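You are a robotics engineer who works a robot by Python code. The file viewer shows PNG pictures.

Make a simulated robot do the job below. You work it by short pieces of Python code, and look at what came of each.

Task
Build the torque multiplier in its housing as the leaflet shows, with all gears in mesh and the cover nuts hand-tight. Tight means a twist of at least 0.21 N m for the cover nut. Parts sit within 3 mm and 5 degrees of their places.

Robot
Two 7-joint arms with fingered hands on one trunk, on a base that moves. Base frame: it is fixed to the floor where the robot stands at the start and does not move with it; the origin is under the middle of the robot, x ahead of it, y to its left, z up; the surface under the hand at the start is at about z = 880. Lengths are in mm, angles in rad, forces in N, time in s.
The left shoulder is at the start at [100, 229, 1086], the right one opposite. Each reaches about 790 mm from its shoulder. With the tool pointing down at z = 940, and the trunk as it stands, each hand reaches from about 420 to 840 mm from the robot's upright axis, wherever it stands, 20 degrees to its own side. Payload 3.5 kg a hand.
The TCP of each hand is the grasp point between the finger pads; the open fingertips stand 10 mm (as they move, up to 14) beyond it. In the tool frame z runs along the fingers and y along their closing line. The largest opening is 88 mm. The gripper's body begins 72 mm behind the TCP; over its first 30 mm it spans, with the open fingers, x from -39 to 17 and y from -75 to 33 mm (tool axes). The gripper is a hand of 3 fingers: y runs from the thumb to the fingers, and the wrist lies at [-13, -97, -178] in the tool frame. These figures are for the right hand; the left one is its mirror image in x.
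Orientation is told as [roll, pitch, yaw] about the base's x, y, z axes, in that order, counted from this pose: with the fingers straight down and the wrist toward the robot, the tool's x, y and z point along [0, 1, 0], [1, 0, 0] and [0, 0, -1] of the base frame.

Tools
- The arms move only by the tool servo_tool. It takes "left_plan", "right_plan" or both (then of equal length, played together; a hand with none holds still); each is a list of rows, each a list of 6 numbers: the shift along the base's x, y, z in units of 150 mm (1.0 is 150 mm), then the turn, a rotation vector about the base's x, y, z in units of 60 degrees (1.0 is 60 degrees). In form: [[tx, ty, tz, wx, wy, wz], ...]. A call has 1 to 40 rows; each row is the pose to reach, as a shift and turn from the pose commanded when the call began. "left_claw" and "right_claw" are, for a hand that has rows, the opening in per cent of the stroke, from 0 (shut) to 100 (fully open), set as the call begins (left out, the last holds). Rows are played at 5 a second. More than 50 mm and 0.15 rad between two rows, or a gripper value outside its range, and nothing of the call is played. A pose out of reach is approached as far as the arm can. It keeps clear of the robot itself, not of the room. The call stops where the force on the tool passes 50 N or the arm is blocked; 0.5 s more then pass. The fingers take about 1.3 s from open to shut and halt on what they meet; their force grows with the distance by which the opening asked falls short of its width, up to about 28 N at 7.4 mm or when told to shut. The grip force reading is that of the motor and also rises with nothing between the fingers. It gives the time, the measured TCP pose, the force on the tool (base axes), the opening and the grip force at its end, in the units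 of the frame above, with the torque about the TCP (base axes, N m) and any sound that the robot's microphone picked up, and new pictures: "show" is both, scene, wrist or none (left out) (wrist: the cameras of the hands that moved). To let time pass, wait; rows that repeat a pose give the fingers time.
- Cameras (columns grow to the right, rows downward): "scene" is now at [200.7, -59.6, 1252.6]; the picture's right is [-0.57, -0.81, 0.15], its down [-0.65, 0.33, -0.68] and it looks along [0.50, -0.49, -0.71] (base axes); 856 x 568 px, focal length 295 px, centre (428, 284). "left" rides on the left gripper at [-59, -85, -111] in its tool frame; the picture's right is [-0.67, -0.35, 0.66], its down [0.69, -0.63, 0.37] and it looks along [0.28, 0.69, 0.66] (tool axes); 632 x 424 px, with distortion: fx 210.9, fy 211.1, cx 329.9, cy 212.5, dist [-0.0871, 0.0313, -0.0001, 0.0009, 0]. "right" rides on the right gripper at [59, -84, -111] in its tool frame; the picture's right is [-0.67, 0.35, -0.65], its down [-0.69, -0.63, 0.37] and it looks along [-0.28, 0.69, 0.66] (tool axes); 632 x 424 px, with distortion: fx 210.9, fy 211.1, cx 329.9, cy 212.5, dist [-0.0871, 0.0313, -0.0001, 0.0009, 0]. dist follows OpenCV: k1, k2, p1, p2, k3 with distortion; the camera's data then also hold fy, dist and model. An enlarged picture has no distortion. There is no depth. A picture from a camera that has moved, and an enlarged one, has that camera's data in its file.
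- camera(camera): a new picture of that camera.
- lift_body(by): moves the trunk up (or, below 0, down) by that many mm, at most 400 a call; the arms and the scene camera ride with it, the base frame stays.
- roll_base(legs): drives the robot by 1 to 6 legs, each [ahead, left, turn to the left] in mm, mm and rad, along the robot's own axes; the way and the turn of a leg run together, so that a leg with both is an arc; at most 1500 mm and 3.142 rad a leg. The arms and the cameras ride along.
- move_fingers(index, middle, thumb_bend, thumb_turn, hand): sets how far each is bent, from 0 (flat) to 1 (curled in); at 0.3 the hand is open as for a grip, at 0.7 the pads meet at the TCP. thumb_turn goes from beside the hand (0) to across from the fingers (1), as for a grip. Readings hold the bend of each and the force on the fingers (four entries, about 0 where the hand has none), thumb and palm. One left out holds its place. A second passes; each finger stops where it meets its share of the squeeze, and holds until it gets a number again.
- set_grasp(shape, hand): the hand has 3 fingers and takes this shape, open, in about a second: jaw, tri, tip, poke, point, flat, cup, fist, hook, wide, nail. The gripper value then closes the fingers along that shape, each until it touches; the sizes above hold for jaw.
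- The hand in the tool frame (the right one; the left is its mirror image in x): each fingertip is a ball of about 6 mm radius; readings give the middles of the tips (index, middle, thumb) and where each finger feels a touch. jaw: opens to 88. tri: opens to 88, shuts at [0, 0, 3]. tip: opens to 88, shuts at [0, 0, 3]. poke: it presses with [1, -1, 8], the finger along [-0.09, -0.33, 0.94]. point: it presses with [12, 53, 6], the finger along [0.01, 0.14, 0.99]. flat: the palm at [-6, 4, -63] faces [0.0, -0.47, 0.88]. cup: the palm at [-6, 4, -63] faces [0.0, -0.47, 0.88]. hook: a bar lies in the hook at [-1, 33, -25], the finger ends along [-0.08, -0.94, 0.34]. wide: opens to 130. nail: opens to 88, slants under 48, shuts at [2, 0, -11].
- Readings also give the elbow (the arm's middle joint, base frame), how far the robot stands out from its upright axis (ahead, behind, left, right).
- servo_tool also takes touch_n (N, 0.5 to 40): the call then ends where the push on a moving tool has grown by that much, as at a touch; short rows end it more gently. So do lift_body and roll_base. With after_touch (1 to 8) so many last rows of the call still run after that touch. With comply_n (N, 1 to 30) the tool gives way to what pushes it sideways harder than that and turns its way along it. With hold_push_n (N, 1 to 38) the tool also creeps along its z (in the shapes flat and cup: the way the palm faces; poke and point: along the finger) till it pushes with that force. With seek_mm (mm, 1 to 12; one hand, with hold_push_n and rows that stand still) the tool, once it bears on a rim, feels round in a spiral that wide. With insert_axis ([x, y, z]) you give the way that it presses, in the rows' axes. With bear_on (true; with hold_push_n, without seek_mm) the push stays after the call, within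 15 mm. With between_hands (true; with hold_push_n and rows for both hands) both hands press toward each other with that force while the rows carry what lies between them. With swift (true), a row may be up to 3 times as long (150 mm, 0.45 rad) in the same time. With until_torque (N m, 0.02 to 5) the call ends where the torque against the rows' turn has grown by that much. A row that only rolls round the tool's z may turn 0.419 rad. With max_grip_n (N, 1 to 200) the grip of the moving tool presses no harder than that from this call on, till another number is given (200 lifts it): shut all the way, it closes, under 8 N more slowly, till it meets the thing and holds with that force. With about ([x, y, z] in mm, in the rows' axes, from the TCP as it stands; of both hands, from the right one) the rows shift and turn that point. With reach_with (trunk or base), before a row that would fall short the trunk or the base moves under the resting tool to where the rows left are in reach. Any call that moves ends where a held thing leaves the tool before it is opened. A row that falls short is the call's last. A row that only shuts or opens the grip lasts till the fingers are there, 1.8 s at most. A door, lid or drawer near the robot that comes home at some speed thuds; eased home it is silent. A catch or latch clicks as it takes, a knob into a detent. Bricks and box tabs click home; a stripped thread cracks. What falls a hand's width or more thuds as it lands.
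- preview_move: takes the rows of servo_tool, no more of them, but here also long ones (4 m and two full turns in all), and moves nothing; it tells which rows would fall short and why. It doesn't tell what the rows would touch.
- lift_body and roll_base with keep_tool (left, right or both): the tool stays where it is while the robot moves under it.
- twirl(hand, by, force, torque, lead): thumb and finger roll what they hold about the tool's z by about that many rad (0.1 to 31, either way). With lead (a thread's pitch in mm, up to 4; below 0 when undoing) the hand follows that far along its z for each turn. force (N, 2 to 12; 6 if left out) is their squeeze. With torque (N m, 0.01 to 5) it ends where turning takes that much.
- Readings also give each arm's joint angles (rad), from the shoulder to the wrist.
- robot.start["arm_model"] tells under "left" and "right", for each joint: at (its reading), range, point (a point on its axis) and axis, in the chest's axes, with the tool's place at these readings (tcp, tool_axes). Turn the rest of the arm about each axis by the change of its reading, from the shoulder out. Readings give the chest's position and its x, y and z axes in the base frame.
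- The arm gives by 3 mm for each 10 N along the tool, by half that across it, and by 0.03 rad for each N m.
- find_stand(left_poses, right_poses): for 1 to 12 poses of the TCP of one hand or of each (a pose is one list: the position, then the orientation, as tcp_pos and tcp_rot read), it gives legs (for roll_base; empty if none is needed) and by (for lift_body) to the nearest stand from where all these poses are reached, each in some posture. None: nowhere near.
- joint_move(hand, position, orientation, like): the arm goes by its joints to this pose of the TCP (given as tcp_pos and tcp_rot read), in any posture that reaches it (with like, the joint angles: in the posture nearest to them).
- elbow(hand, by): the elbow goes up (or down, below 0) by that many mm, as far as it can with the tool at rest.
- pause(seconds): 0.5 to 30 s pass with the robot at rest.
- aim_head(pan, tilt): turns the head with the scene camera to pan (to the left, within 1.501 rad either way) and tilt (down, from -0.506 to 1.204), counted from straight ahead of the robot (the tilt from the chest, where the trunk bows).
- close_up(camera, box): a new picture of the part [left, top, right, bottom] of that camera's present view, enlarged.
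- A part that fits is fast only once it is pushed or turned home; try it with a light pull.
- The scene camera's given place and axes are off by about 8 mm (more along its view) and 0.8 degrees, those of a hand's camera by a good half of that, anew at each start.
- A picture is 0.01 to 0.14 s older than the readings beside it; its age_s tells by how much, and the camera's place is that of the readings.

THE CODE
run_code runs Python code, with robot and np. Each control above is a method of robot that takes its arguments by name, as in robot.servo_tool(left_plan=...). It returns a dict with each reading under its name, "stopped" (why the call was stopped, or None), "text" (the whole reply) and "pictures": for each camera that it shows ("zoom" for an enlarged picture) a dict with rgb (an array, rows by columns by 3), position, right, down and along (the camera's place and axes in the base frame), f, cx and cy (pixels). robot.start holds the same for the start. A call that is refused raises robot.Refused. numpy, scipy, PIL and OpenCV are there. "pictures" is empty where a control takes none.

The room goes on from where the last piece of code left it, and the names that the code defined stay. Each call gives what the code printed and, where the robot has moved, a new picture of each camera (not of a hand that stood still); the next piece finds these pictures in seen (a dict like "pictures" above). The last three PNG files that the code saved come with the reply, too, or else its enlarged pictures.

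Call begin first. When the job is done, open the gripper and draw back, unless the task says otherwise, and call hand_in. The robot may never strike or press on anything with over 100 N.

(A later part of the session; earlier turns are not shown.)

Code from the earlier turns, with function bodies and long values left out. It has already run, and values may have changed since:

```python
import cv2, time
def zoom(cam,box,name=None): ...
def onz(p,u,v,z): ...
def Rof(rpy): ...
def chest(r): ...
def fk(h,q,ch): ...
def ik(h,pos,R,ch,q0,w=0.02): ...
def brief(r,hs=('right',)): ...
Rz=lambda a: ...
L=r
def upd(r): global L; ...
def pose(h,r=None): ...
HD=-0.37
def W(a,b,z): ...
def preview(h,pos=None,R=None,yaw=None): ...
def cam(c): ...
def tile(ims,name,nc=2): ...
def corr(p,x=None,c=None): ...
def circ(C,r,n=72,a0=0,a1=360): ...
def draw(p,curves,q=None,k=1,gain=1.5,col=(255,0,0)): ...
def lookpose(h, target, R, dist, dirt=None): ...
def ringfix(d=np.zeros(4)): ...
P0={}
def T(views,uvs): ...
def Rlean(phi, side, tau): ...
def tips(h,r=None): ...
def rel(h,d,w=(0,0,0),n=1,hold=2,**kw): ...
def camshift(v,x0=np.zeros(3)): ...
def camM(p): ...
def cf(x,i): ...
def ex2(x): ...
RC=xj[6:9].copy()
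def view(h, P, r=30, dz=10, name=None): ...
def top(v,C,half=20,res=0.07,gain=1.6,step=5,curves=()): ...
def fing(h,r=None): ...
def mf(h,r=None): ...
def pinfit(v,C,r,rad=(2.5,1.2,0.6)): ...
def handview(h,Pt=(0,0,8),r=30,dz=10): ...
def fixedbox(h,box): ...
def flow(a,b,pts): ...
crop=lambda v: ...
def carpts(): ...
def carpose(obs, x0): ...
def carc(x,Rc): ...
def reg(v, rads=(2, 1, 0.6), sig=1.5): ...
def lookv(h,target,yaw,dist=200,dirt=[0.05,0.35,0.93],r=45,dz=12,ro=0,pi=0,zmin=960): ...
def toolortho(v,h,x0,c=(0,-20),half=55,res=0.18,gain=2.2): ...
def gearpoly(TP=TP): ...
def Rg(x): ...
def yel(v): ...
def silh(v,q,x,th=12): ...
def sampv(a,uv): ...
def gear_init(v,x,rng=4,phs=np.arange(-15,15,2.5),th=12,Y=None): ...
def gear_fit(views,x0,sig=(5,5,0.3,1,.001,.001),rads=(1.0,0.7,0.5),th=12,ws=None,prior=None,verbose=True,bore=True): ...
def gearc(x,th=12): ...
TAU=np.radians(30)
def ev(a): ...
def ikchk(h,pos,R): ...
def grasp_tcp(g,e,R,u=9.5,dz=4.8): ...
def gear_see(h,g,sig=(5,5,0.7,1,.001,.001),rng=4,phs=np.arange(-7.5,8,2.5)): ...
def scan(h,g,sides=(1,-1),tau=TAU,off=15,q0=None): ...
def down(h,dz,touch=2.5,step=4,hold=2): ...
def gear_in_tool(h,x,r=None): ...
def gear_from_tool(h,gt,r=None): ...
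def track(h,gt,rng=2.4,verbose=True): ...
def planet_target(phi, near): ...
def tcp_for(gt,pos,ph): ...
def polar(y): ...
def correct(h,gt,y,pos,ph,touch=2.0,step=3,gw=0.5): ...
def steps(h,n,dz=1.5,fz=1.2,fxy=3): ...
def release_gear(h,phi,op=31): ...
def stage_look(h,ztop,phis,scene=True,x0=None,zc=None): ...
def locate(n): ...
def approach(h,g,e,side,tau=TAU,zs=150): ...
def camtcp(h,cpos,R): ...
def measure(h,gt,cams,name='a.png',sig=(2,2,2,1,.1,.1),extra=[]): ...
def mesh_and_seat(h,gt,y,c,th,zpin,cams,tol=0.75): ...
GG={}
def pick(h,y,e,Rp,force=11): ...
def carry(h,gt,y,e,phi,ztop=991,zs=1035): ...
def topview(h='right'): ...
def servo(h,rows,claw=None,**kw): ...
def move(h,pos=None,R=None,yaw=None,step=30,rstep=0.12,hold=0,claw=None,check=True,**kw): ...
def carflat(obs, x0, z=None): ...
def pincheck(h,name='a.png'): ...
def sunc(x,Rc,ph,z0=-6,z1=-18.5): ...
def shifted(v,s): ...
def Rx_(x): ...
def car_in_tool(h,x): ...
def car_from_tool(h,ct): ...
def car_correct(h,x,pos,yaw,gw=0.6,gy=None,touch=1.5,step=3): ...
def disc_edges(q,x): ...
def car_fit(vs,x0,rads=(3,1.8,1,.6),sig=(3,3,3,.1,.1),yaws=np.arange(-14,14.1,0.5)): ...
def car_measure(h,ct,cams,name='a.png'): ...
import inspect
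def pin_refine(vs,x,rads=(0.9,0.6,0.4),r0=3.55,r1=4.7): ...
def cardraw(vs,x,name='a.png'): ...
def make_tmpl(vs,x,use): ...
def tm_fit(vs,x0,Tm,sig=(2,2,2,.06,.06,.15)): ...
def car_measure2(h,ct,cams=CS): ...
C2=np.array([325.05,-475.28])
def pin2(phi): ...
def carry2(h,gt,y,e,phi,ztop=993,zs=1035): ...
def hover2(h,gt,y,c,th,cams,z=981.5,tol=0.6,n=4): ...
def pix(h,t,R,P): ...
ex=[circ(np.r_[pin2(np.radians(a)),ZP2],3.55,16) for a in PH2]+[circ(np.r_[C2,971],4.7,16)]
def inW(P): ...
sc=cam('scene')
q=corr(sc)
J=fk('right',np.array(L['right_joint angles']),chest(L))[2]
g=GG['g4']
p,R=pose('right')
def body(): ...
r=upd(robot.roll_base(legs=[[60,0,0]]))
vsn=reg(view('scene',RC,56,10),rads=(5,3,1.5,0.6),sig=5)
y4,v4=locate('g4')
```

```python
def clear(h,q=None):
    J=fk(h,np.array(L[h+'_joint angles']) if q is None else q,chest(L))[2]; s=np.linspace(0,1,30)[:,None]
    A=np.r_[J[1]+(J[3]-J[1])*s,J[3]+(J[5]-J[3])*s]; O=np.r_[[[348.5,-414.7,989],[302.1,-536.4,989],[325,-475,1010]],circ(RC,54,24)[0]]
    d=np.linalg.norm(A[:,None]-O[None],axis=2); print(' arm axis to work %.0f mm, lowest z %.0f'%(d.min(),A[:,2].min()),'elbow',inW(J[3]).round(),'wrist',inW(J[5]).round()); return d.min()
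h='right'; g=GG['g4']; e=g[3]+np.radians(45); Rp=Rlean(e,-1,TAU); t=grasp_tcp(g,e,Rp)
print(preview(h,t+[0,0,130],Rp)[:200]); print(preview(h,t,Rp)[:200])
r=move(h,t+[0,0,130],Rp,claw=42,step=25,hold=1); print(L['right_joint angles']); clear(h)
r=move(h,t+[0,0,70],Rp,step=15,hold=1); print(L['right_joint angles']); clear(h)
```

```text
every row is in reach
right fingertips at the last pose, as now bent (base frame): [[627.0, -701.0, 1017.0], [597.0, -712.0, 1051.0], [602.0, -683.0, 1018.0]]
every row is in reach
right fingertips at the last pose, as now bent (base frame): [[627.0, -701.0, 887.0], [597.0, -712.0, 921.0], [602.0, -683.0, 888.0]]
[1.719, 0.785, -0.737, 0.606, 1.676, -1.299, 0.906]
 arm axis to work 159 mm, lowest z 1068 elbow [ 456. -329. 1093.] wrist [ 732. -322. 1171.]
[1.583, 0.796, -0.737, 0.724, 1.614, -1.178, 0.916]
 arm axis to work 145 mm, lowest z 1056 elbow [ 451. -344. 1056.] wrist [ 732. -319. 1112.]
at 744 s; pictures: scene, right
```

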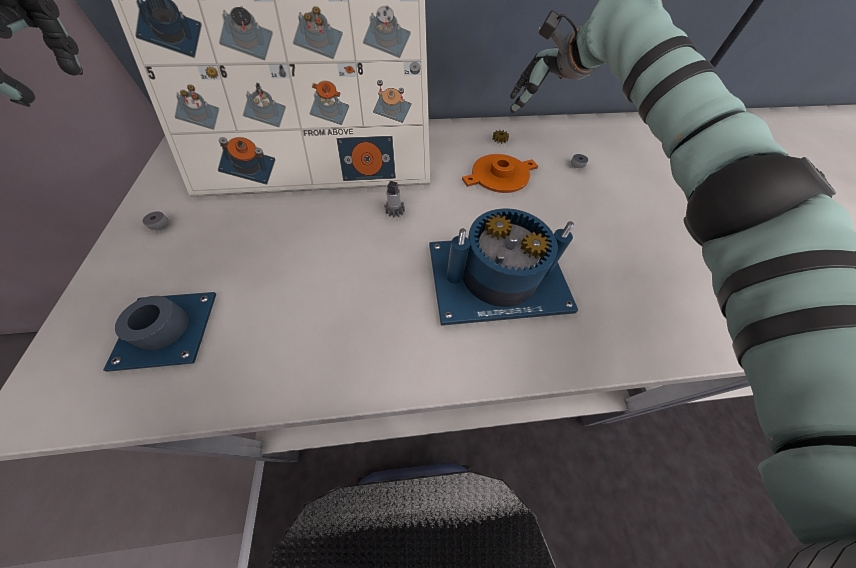

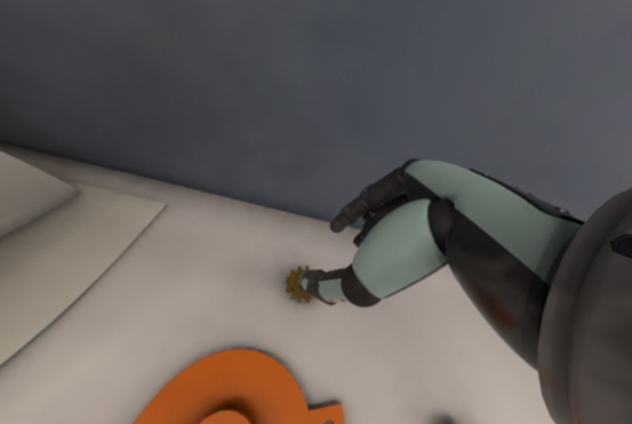

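```python
def pick2(h,y,e,Rp,force=11):
    t=grasp_tcp(y,e,Rp); d=t-pose(h)[0]; print(d)
    r=rel(h,(d[0],d[1],-6),n=2,touch_n=2.5); r=down(h,-d[2]-6+4,touch=1.5,step=2); print(r[h+'_tcp_pos'],bool(r['stopped']))
    r=rel(h,(0,0,0.5)); y1,v1=gear_see(h,y); d=grasp_tcp(y1,e,Rp)-pose(h)[0]; print('left to go',d); assert abs(d[2])<2.8
    if np.hypot(d[0],d[1])>1.0: r=rel(h,(d[0],d[1],0)); y1,v1=gear_see(h,y); print('left to go',grasp_tcp(y1,e,Rp)-pose(h)[0])
    r=servo(h,[[0]*6]*4,claw=31,max_grip_n=force); r=down(h,3,touch=1.5,step=1); print(r[h+'_tcp_pos'],bool(r['stopped']),mf(h))
    r=servo(h,[[0]*6]*8,claw=0,max_grip_n=force); fing(h)
    y2,v2=gear_see(h,y1,sig=(3,3,1,1,.1,.1)); gt=gear_in_tool(h,y2)
    assert 15<r[h+'_gripper_width']<25,r[h+'_gripper_width']
    r=rel(h,(0,0,12),n=4,hold=4); gt,y,v=track(h,gt); print(gt[0]); fing(h)
    tile([draw(v2,gearc(y2),None,1.35,1.2),draw(v,gearc(y),None,1.35,1.2)],'a.png'); return gt,y
r=down(h,pose(h)[0][2]-t[2]-20); assert not r['stopped']; clear(h)
v=view(h,g[:3]-[0,0,6],26,8); y,sc=gear_init(v,np.array(g,float),5,np.arange(-7.5,8,2.5)); print('score',sc); assert sc>0.45
y=gear_fit([v],y,sig=(5,5,.7,1,.001,.001))
gt,y=pick2(h,y,e,Rp)
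```

```text
arm axis to work 131 mm, lowest z 1030 elbow [ 449. -344. 1030.] wrist [ 733. -321. 1062.]
score 0.7386243146398334
gear [ 621.15 -685.2   894.31] ph 9.0 tilt [ 0. -0.] n [74] res 0.31
[ -0.05  -1.02 -20.32]
[614.4, -695.4, 890.4] True
score 0.93 gear [ 621.61 -685.77  892.9 ] ph 9.1 tilt [-0.   -0.01] n [89] res 0.49
left to go [0.52 0.42 0.27]
[614.8, -694.8, 891.2] True [-0.2  0.1  0.3]
 w 20.3 tips [[-0.2, 15.1, 2.7], [-7.2, -2.2, -49.4], [0.3, -16.2, 1.8]] ff [11.0, 0.1, 0.1, 0.0, 11.3, 0.0]
score 0.72 gear [ 621.64 -684.86  893.94] ph 9.2 tilt [-0.14  0.31] n [75] res 0.41
gear [ 622.3  -684.58  904.9 ] ph 9.4 tilt [-1.17  1.28] n [77] res 0.42
[11.91 -0.33  3.86]
 w 20.3 tips [[-0.2, 15.1, 2.7], [-7.2, -2.2, -49.4], [0.3, -16.2, 1.8]] ff [11.1, 0.0, 0.1, 0.0, 11.4, 0.0]
at 758 s; pictures: scene, right, a.png
```

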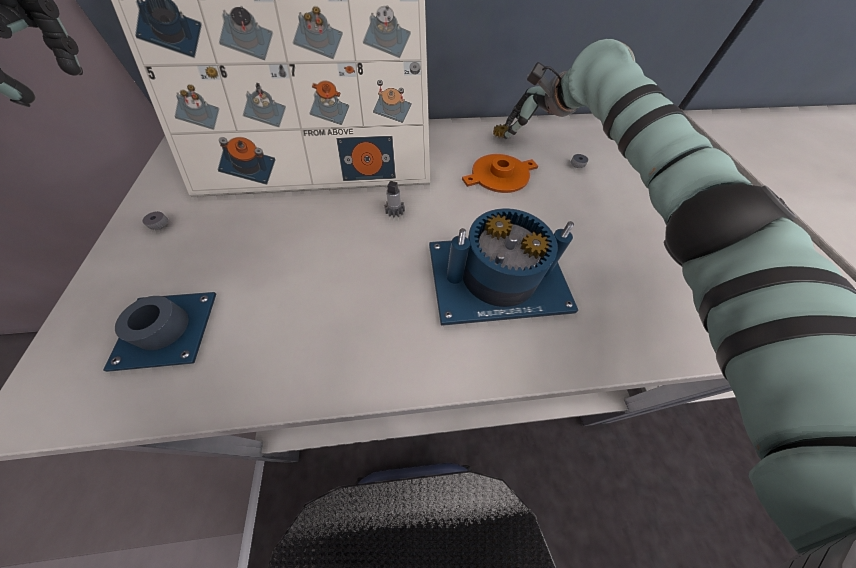

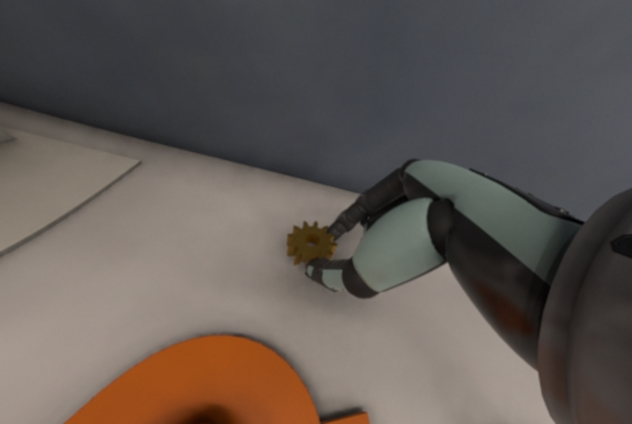

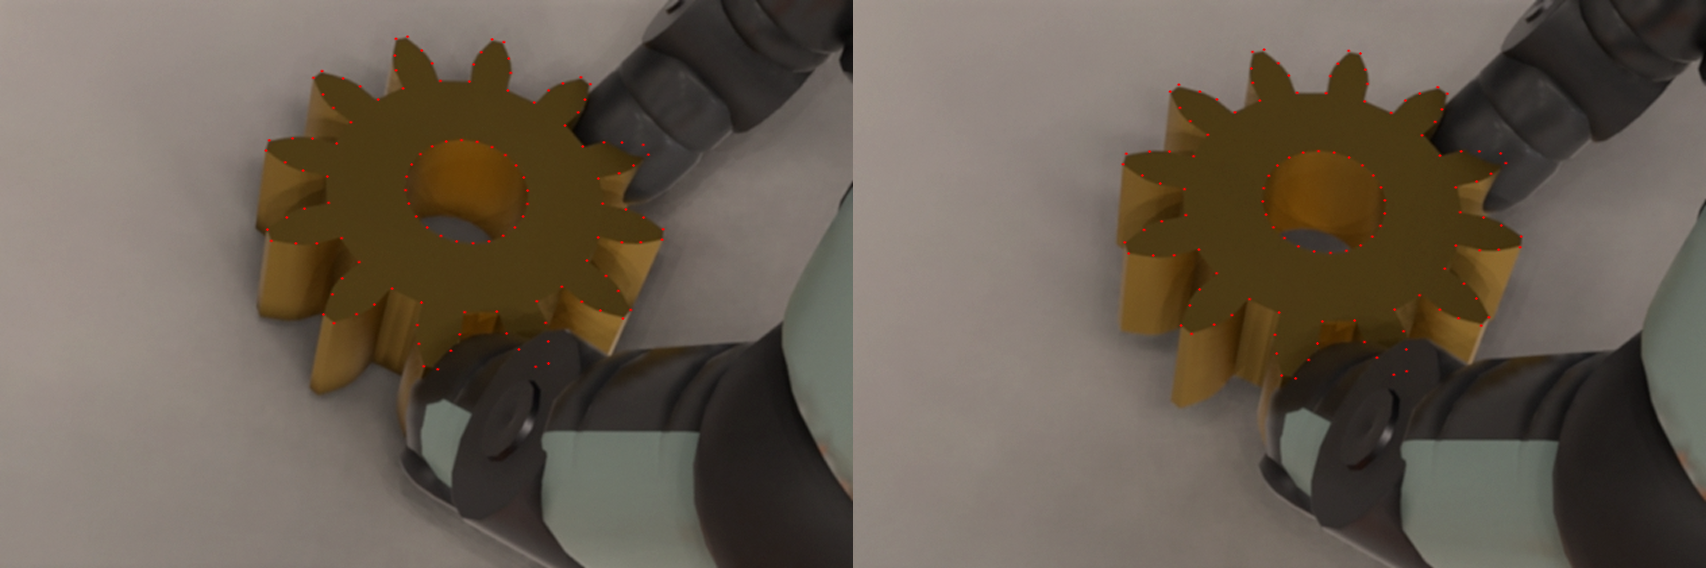

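```python
vsn=reg(view('scene',RC,56,10)); print(vsn['shift'])
pc=pinfit(vsn,np.r_[pin2(np.radians(117.3)),965.4],3.5,rad=(0.9,0.6,0.4)); po=pinfit(vsn,np.r_[C2,970.9],4.6,rad=(0.9,0.6,0.4)); print(pc,polar(pc),po)
phi=np.radians(117.4); c,th=carry2(h,gt,y,e,phi); clear(h)
cams=['right','scene']; gt,y=measure(h,gt,cams,extra=ex)
```

```text
[-0.61 -0.03  0.94]
[ 311.47 -449.26  965.4 ] (np.float64(29.67701467968689), np.float64(117.87046041807713)) [ 324.83 -474.74  970.9 ]
[ 311.24 -448.65] 62.73444902554796
ik [ 0.95  1.24 -0.25  2.16  2.24 -1.45  0.96] 0.0 margin 0.36 elbow [  32.45 -720.65 1004.87]
t=772 stopped=None 
 right pos [313.9, -460.1, 989.4] rot [0.556, -0.01, 0.302] F [-0.4, 0.1, 0.1] M [-0.01, -0.03, -0.01] w 20.3 gf 11.1 right joints allow a turn about the tool's z of: [2.094, -1.047]
[0.997, 1.325, -0.339, 2.171, 2.253, -1.335, 0.911]
 w 20.3 tips [[-0.2, 15.1, 2.7], [-7.0, -2.1, -49.2], [0.3, -16.2, 1.8]] ff [11.6, 0.0, 0.1, 0.1, 12.0, 0.1]
 arm axis to work 163 mm, lowest z 1029 elbow [ 314. -495. 1029.] wrist [ 476. -283. 1135.]
gear [ 310.93 -448.76  991.28] ph 62.4 tilt [-3.29 -1.11] n [70, 79] res 0.42
  score 0.66 in hand [11.18 -0.13  4.4 ] polar [ 30.37 118.32] shifts [ 0.69  0.11 -0.28] [-0.57 -0.05  0.91]
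at 772 s; pictures: scene, right, a.png
```

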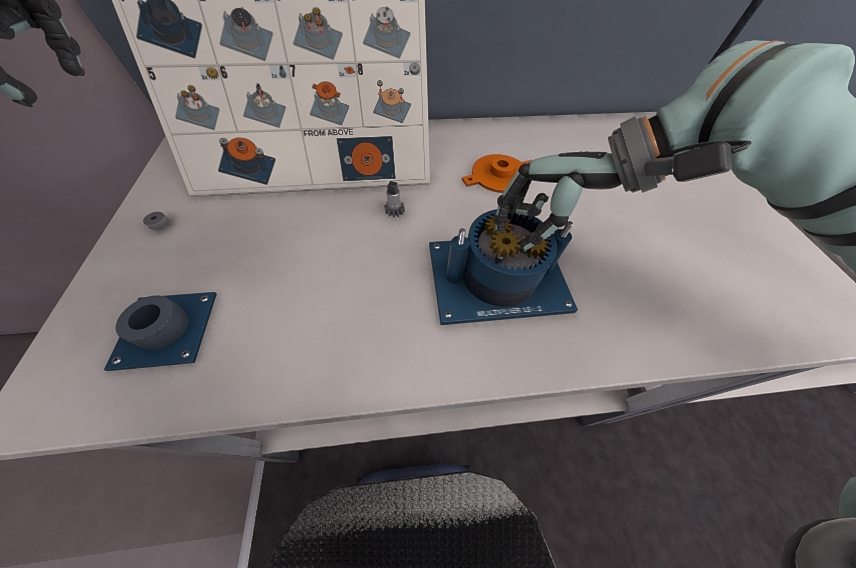

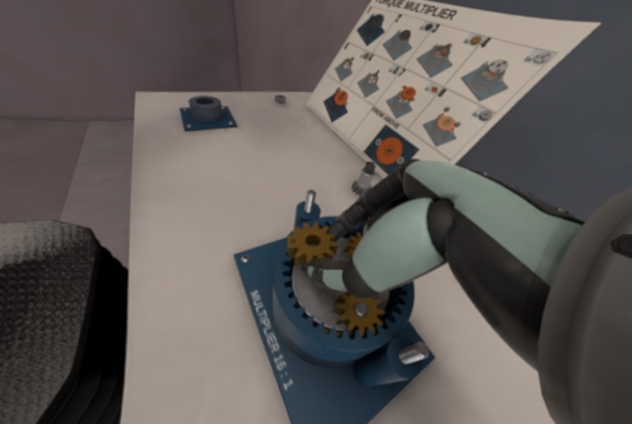

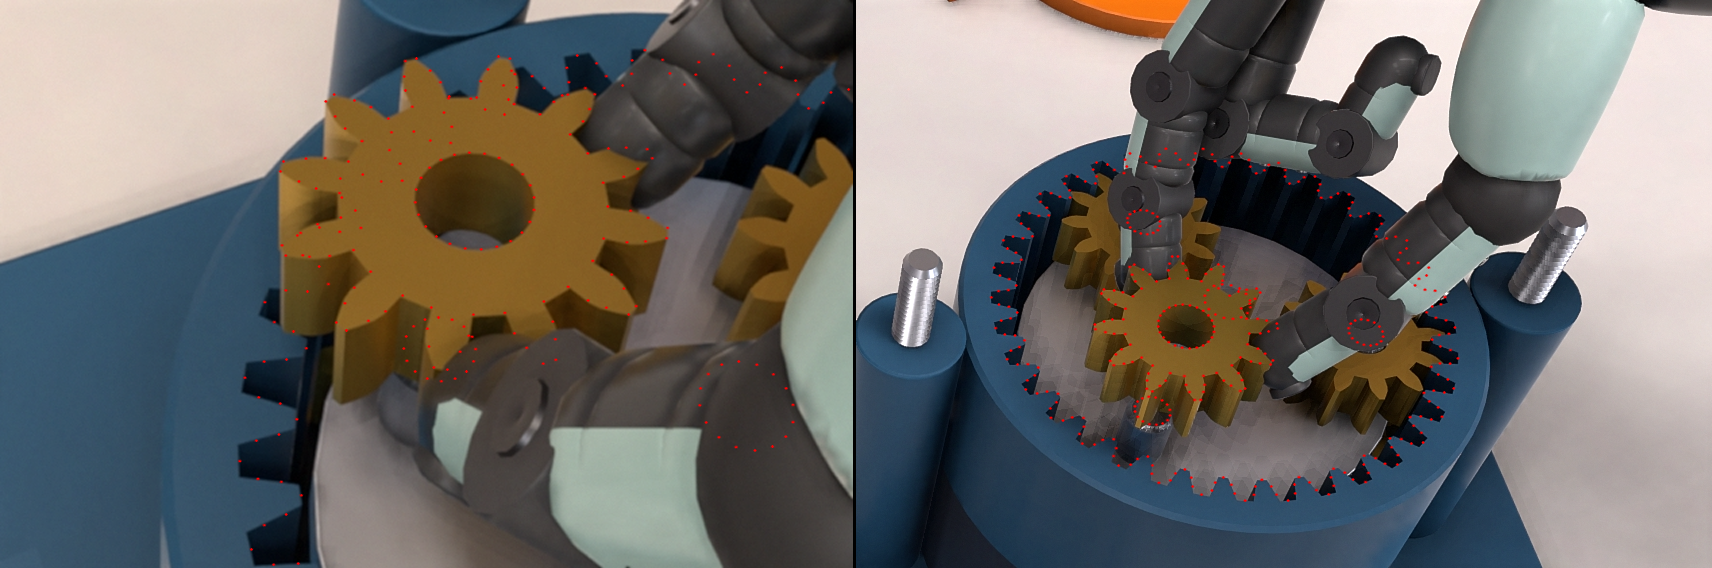

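```python
c=np.array([311.3,-448.8]); gt,y=hover2(h,gt,y,c,th,cams)
off=(y[:3]-12*Rg(y)[:,2])[:2]-c
if np.linalg.norm(off)<0.6:
    ok=steps(h,5); gt,y=measure(h,gt,cams,extra=ex); print(ok,y[:2]-c)
    if ok and y[2]<976:
        ok=steps(h,7,fz=0.6); gt,y=measure(h,gt,cams,extra=ex); print(ok,y[:2]-c)
```

```text
correct d [  0.38   0.07 -10.28] w [2.3  0.79 0.24]
  -> None [-0.2   0.06 -0.53] [11.4, 0.1, 0.1, 0.0, 11.9, 0.0]
gear [ 310.5  -448.27  981.25] ph 62.0 tilt [-0.71  0.19] n [71, 83] res 0.45
  score 0.70 in hand [11.43 -0.06  4.44] polar [ 31.01 118.59] shifts [ 0.4   0.48 -0.75] [-0.58 -0.09  0.87]
  off [-0.84  0.38] dph -0.7
correct d [ 0.9  -0.48  0.16] w [ 0.5  -0.13  0.48]
  -> None [ 0.13  0.3  -0.54] [11.4, 0.0, 0.1, 0.0, 11.9, 0.1]
gear [ 312.26 -449.01  981.45] ph 62.5 tilt [-0.55  0.06] n [71, 81] res 0.48
  score 0.70 in hand [11.44 -0.04  4.35] polar [ 29.54 116.28] shifts [ 1.14  1.22 -0.38] [-0.57 -0.09  0.87]
  off [ 0.95 -0.33] dph -0.2
correct d [-0.93  0.24 -0.03] w [ 0.39 -0.04  0.14]
  -> None [ 0.17  0.03 -0.46] [11.4, 0.1, 0.0, 0.0, 11.9, 0.0]
gear [ 311.62 -448.43  982.18] ph 62.5 tilt [0.41 0.41] n [70, 77] res 0.42
  score 0.70 in hand [11.41 -0.04  4.41] polar [ 30.34 116.88] shifts [ 0.48 -0.77 -0.77] [-0.54 -0.05  0.93]
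  off [0.24 0.45] dph -0.2
[315.3, -460.3, 976.8] [ 0.18  0.03 -0.37] [11.4, 0.0, 0.1, 0.0, 11.8, 0.0] 20.3
[315.6, -460.0, 976.6] [-0.11  0.01 -0.6 ] [11.4, 0.1, 0.1, 0.0, 11.9, 0.0] 20.3
[314.5, -460.0, 975.1] [-0.06  0.14 -0.12] [11.4, 0.0, 0.1, 0.1, 11.9, 0.0] 20.3
[316.3, -459.2, 973.7] [-0.17 -0.53 -0.44] [11.5, 0.0, 0.1, 0.1, 12.5, 0.0] 20.3
[315.3, -460.2, 972.1] [-0.59 -0.19  0.18] [11.6, 0.0, 0.0, 0.0, 12.7, 0.0] 20.3
gear [ 312.15 -449.23  975.68] ph 63.5 tilt [3.99 1.17] n [73, 77] res 0.47
  score 0.68 in hand [11.26 -0.31  3.61] polar [ 29.39 116.66] shifts [ 0.69  0.38 -0.02] [-0.52 -0.04  0.91]
True [ 0.85 -0.43]
[316.0, -459.7, 970.8] [-0.08 -0.42 -0.79] [12.0, 0.0, 0.0, 0.0, 12.4, 0.1] 19.9
[315.1, -461.7, 969.1] [-0.02 -0.04 -0.33] [11.3, 0.0, 0.0, 0.0, 12.0, 0.0] 20.0
[316.0, -459.9, 967.4] [ 0.04  0.3  -0.32] [11.6, 0.0, 0.0, 0.1, 12.1, 0.0] 19.9
[314.5, -459.2, 965.0] [ 0.08  0.12 -0.62] [11.8, 0.1, 0.0, 0.0, 12.2, 0.0] 19.9
[315.3, -458.7, 964.9] [ 0.04 -0.12 -0.62] [11.7, 0.0, 0.0, 0.0, 12.3, 0.1] 19.9
[314.4, -459.2, 961.3] [-0.15 -0.14  0.98] [11.7, 0.1, 0.0, 0.0, 14.3, 0.0] 19.9
gear [ 311.49 -448.58  965.75] ph 63.4 tilt [ 0.64 -0.34] n [66, 57] res 0.46
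  score 0.67 in hand [11.16 -0.28  4.4 ] polar [ 30.27 117.23] shifts [ 1.01 -0.34  1.55] [-0.57 -0.05  0.88]
False [0.19 0.22]
at 785 s; pictures: scene, right, a.png
```

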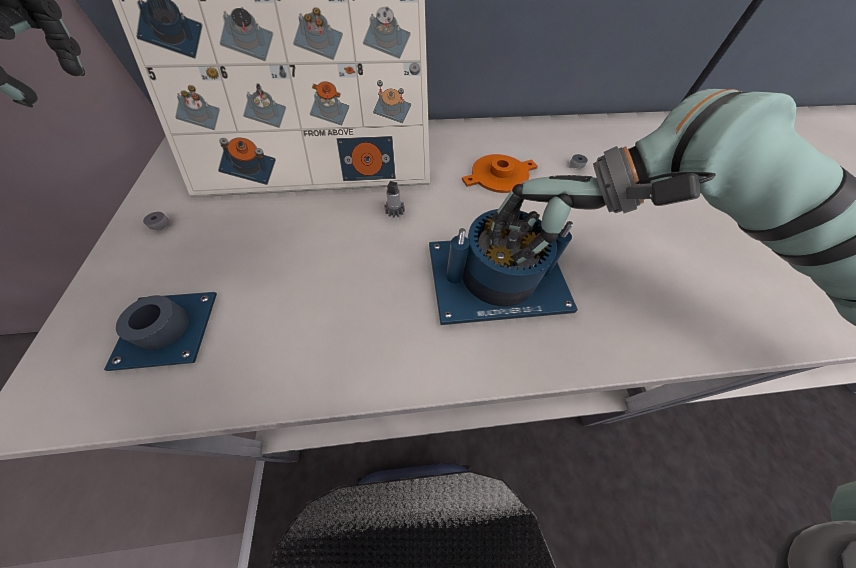

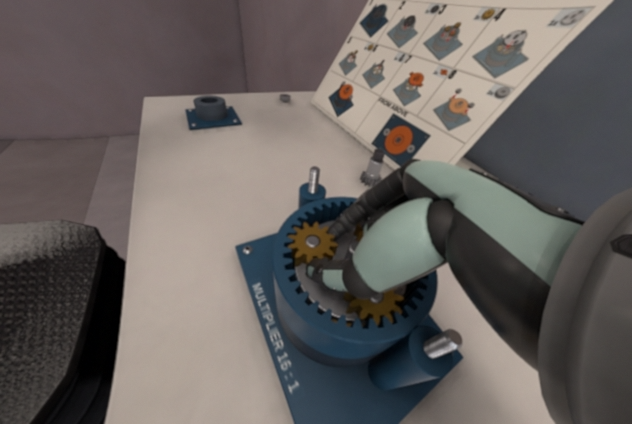

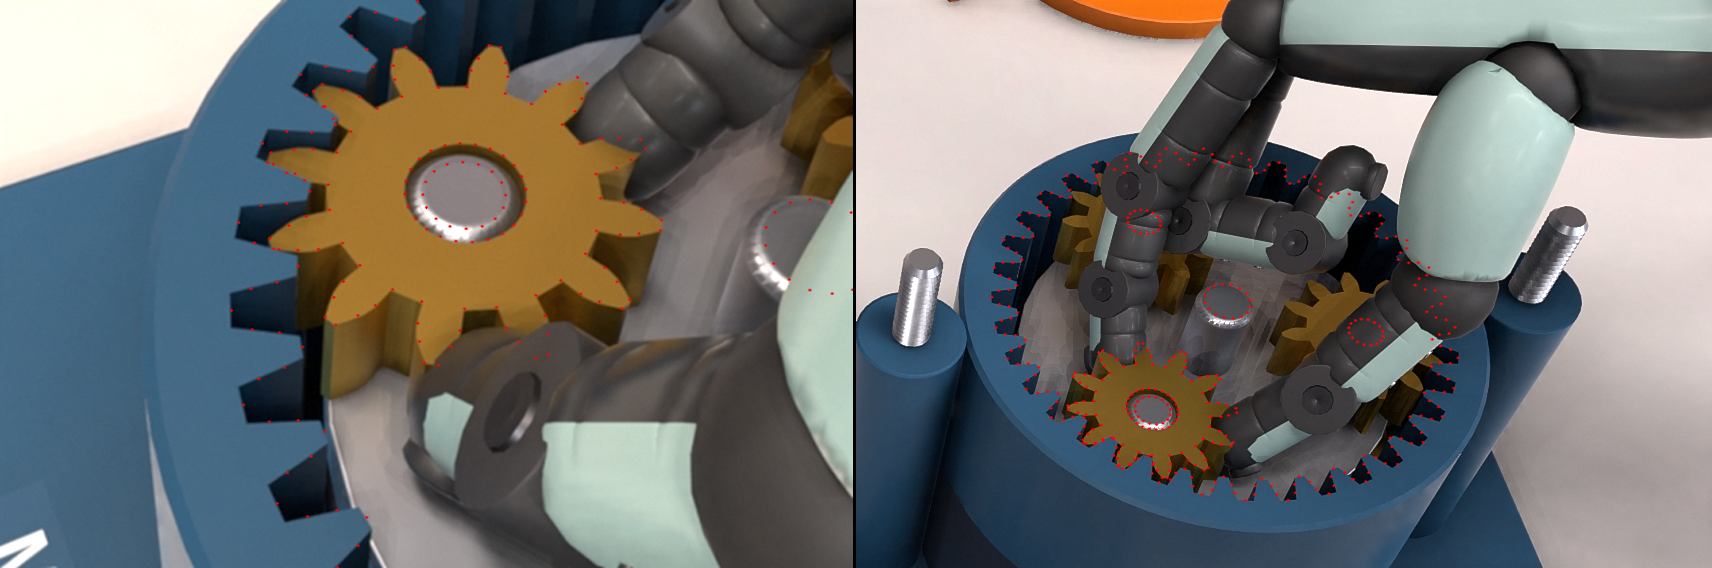

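```python
release_gear(h,phi,op=35)
topview('right'); clear('right')
ST2,vs=stage_look('right',965.5,[-2.5,117.5,-123]); tile([draw(v,sum([gearc(y_) for y_ in ST2],[]),None,1.35 if i==0 else 1,1.3) for i,v in enumerate(vs)],'a.png')
z=zoom('scene',[270,40,440,200]); z2=view('scene',np.r_[P0['sun'][:2],905],24,32)
tile([z,z2],'b.png')
```

```text
[ 0.29 -0.08 -0.32]
 w 30.8 tips [[-0.3, 21.4, 3.7], [-6.7, -4.2, -39.9], [-0.4, -21.6, 2.4]] ff [0.0, 0.0, 0.1, 0.1, 0.0, 0.1]
[-0.14 -0.03  0.26] [0.0, 0.0, 0.0, 0.2, 0.0, 0.0]
[ 0.06 -0.06 -0.12] [0.1, 0.1, 0.0, 0.0, 0.0, 0.0]
 arm axis to work 217 mm, lowest z 1069 elbow [ 388. -430. 1133.] wrist [ 559. -218. 1226.]
gear [ 354.75 -476.05  965.46] ph 0.4 tilt [0.45 0.26] n [130, 85] res 0.35
   polar [29.42 -1.07] mesh err 0.7 score 0.81
gear [ 311.39 -448.04  965.5 ] ph 3.0 tilt [0.17 0.26] n [73, 56] res 0.46
   polar [ 30.8  116.93] mesh err -0.6 score 0.65
gear [ 308.68 -499.89  965.53] ph 3.8 tilt [-0.08  0.29] n [76, 78] res 0.35
   polar [  29.54 -124.33] mesh err -2.4 score 0.74
at 794 s; pictures: scene, right, a.png, b.png
```

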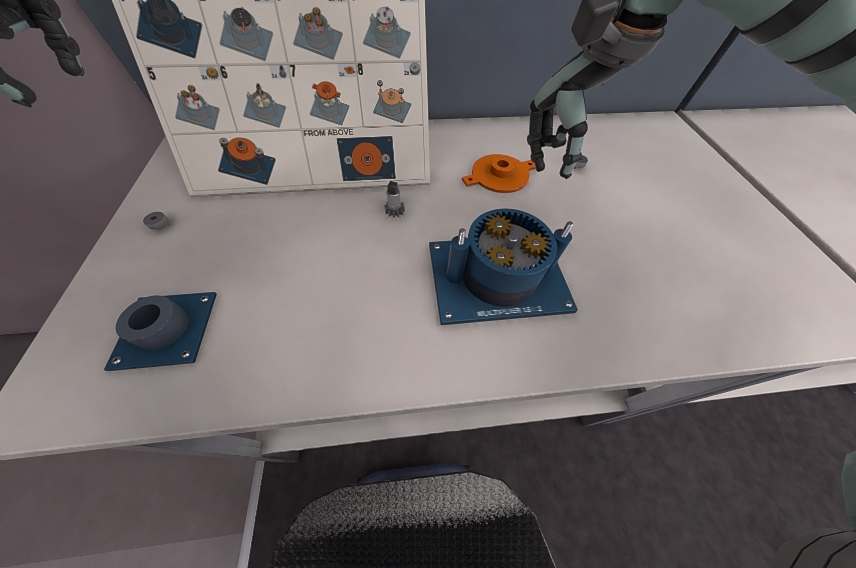

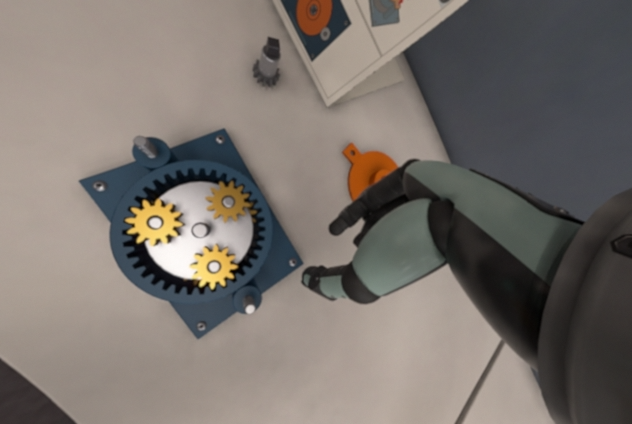

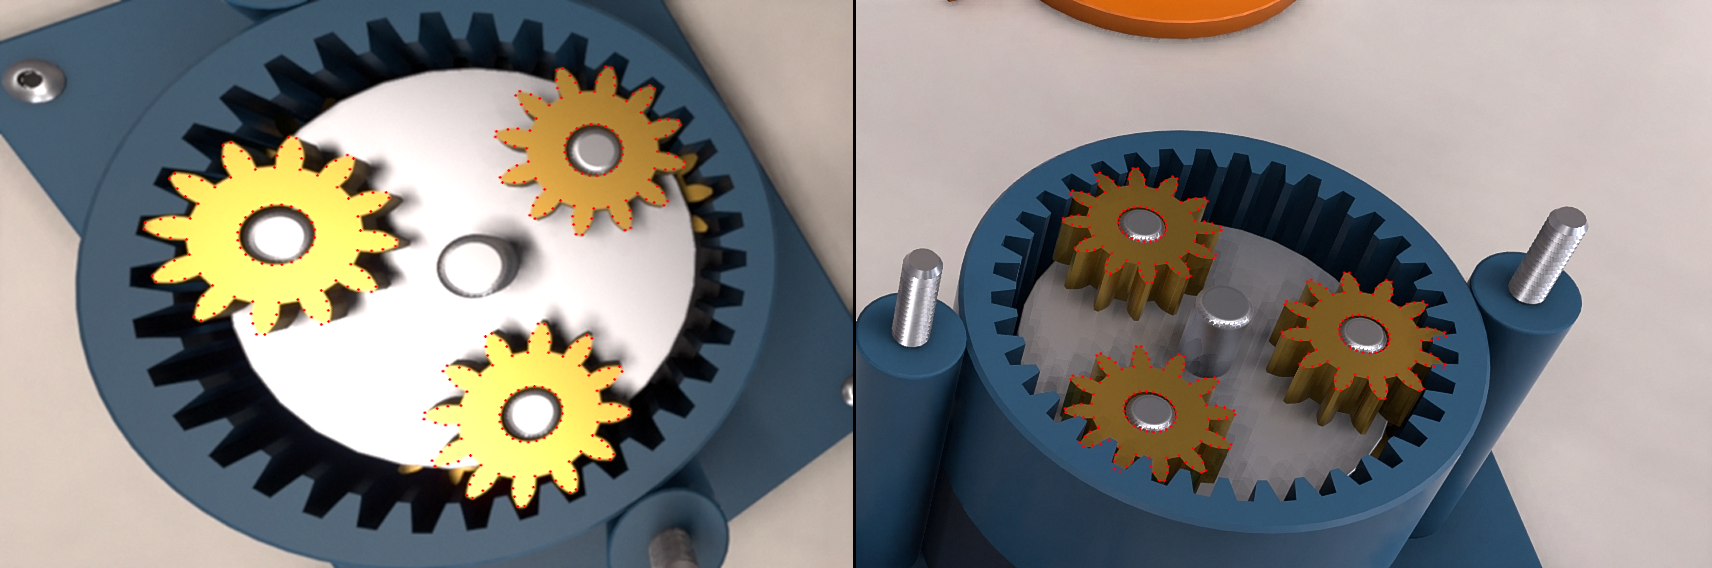

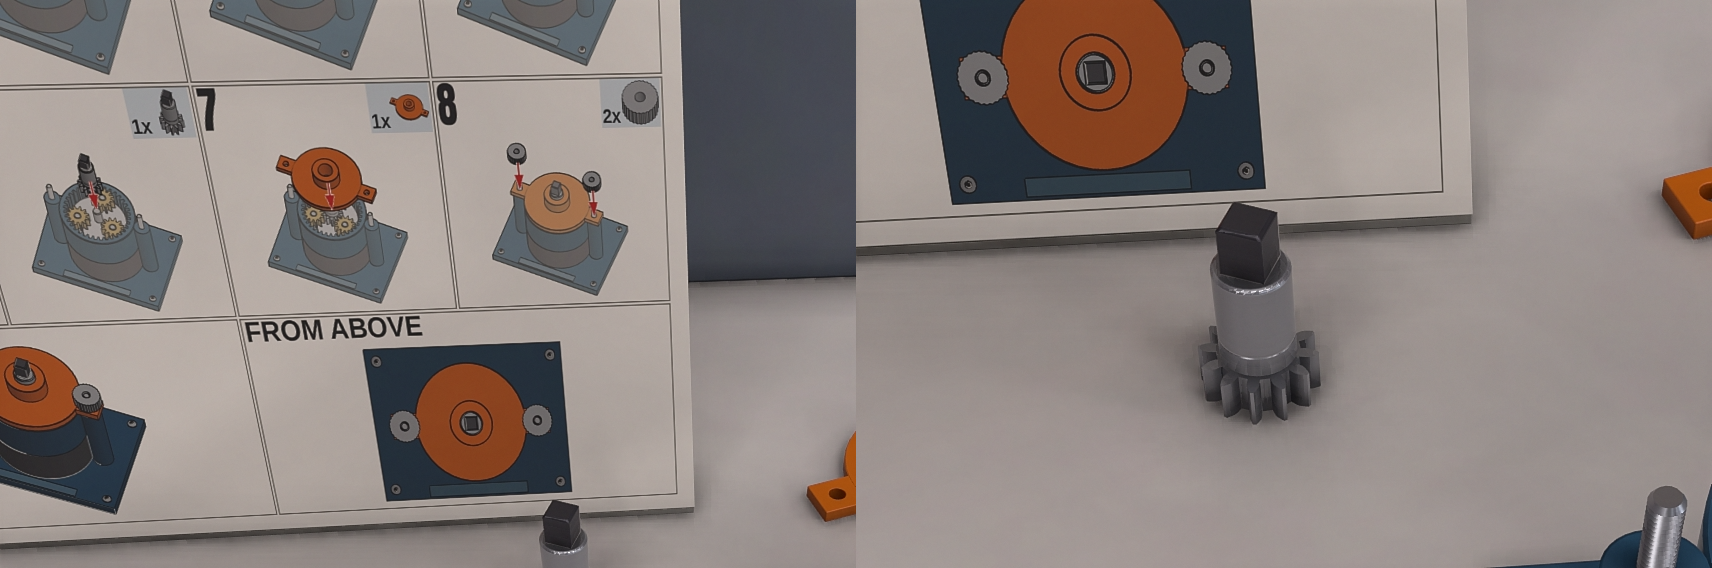

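```python
S0=np.r_[P0['sun'][:2],905]
R=Rz(HD+0.9)@Rof([0,np.radians(15),0]); t=lookpose('right',S0,R,190,[0.0,0.45,0.89]); print(t,inW(t)); ikchk('right',t,R); print(preview('right',t,R)[:200])
r=move('right',pose('right')[0]+[0,0,30],step=15); r=move('right',t+[0,0,60],R,step=25); r=move('right',t,R,step=15,hold=3); clear('right')
vr=view('right',S0,22,32); vsn=view('scene',S0,22,32); vsn['position']=np.array(vsn['position'])+[-0.3,-0.1,0.6]
tile([cv2.resize(np.clip(vr['rgb']*1.4,0,255).astype(np.uint8),None,fx=1.35,fy=1.35,interpolation=cv2.INTER_CUBIC),np.clip(vsn['rgb']*1.5,0,255).astype(np.uint8)],'a.png')
```

```text
[ 558.42 -438.13  962.01] [710.23 -33.03 962.01]
ik [ 1.74  0.49 -0.8   0.95  1.9  -1.86  0.45] 0.0 margin 0.89 elbow [ 261.25 -548.97 1069.93]
every row is in reach
right fingertips at the last pose, as now bent (base frame): [[575.0, -428.0, 954.0], [567.0, -441.0, 1002.0], [539.0, -449.0, 966.0]]
 arm axis to work 87 mm, lowest z 1066 elbow [ 472. -244. 1066.] wrist [ 683.  -74. 1162.]
at 800 s; pictures: scene, right, a.png
```

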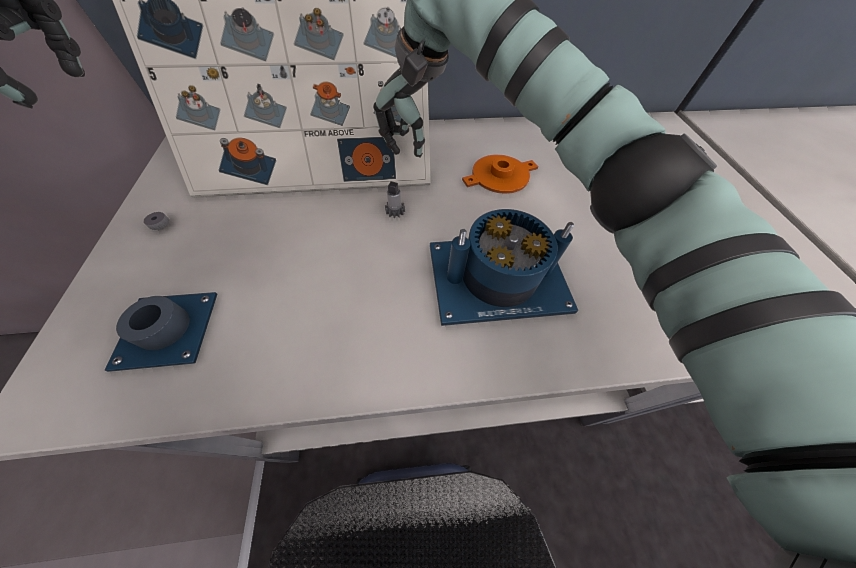

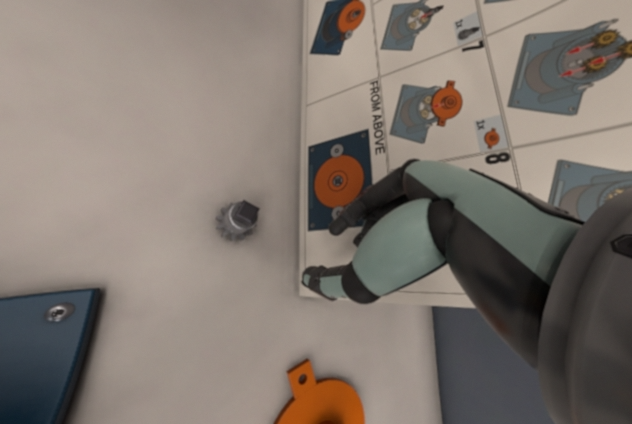

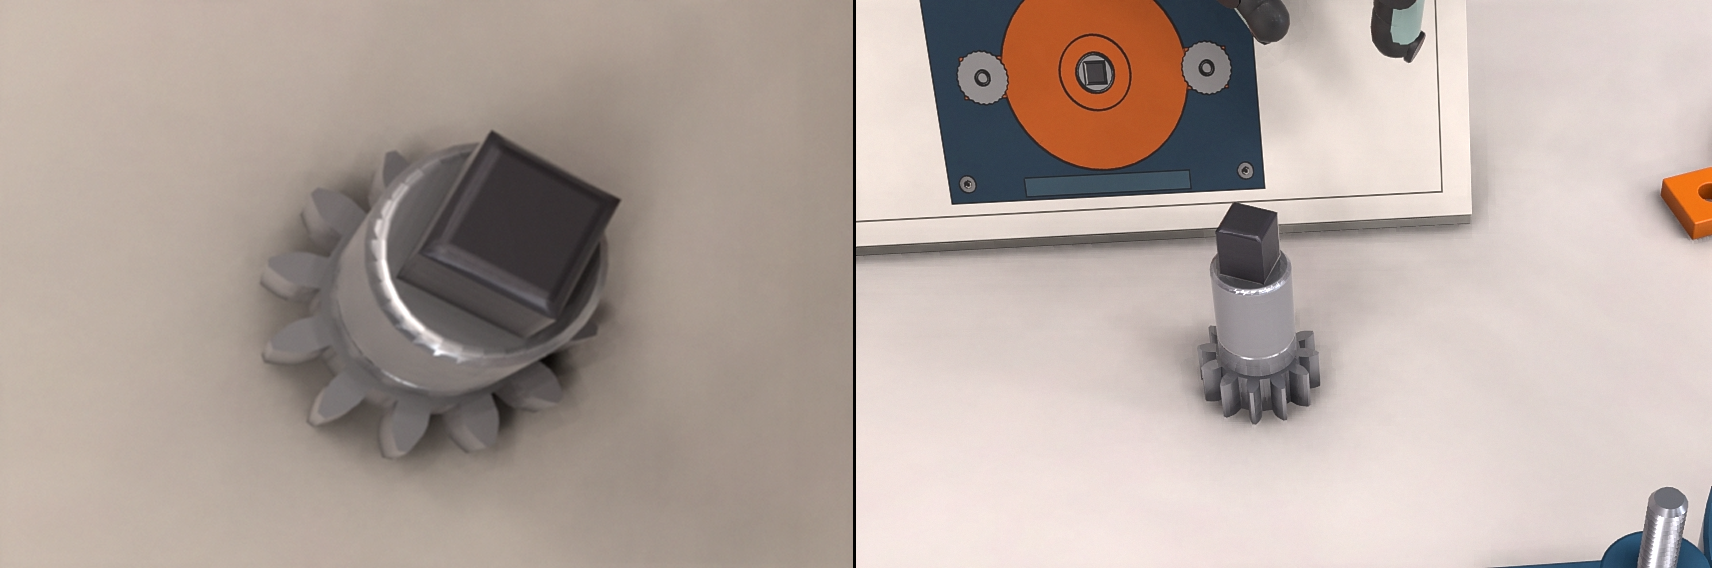

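```python
k=1.35
cs=[T([vr,vsn],[(a/k,b/k),s]) for (a,b),s in [((621,200),(381,202)),((553,318),(421,211)),((420,250),(406,238)),((492,131),(360,228))]]
cs=np.array([c_[0] if isinstance(c_,tuple) else c_ for c_ in cs]); print(cs,cs.mean(0))
for i in range(4):
    d=cs[(i+1)%4]-cs[i]; print(np.linalg.norm(d).round(1),np.degrees(np.arctan2(d[1],d[0])).round(1))
print(T([vr,vsn],[(528/k,337/k),(407,282)]),T([vr,vsn],[(398/k,273/k),None]) if 0 else '')
SC=cs.mean(0)
tile([top(vr,[SC[0],SC[1],892.7],22,0.055,step=5,gain=1.4),top(vsn,[SC[0],SC[1],892.7],22,0.055,step=5,gain=1.6)],'a.png')
tips_=np.array([onz(corr(vr),a/k,b/k,892.7) for a,b in [(392,153),(316,190),(270,268),(274,350),(321,417),(405,453),(492,447),(561,399)]])
d=tips_[:,:2]-SC[:2]; print(np.hypot(*d.T),np.degrees(np.arctan2(d[:,1],d[:,0])))
```

```text
[[ 528.62 -394.91  937.16]
 [ 520.02 -403.05  937.43]
 [ 511.32 -394.74  938.16]
 [ 520.04 -385.96  937.97]] [ 520.   -394.66  937.68]
11.8 -136.6
12.1 136.3
12.4 45.2
12.4 -46.2
(array([ 524.42, -400.86,  911.06]), [0.6087035373291713, 0.6087035373290474]) 
[18.14 17.66 16.65 16.02 15.7  15.53 16.02 16.36] [  87.12  114.94  146.88  177.47 -151.96 -118.36  -86.3   -54.41]
at 800 s; pictures: a.png
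```

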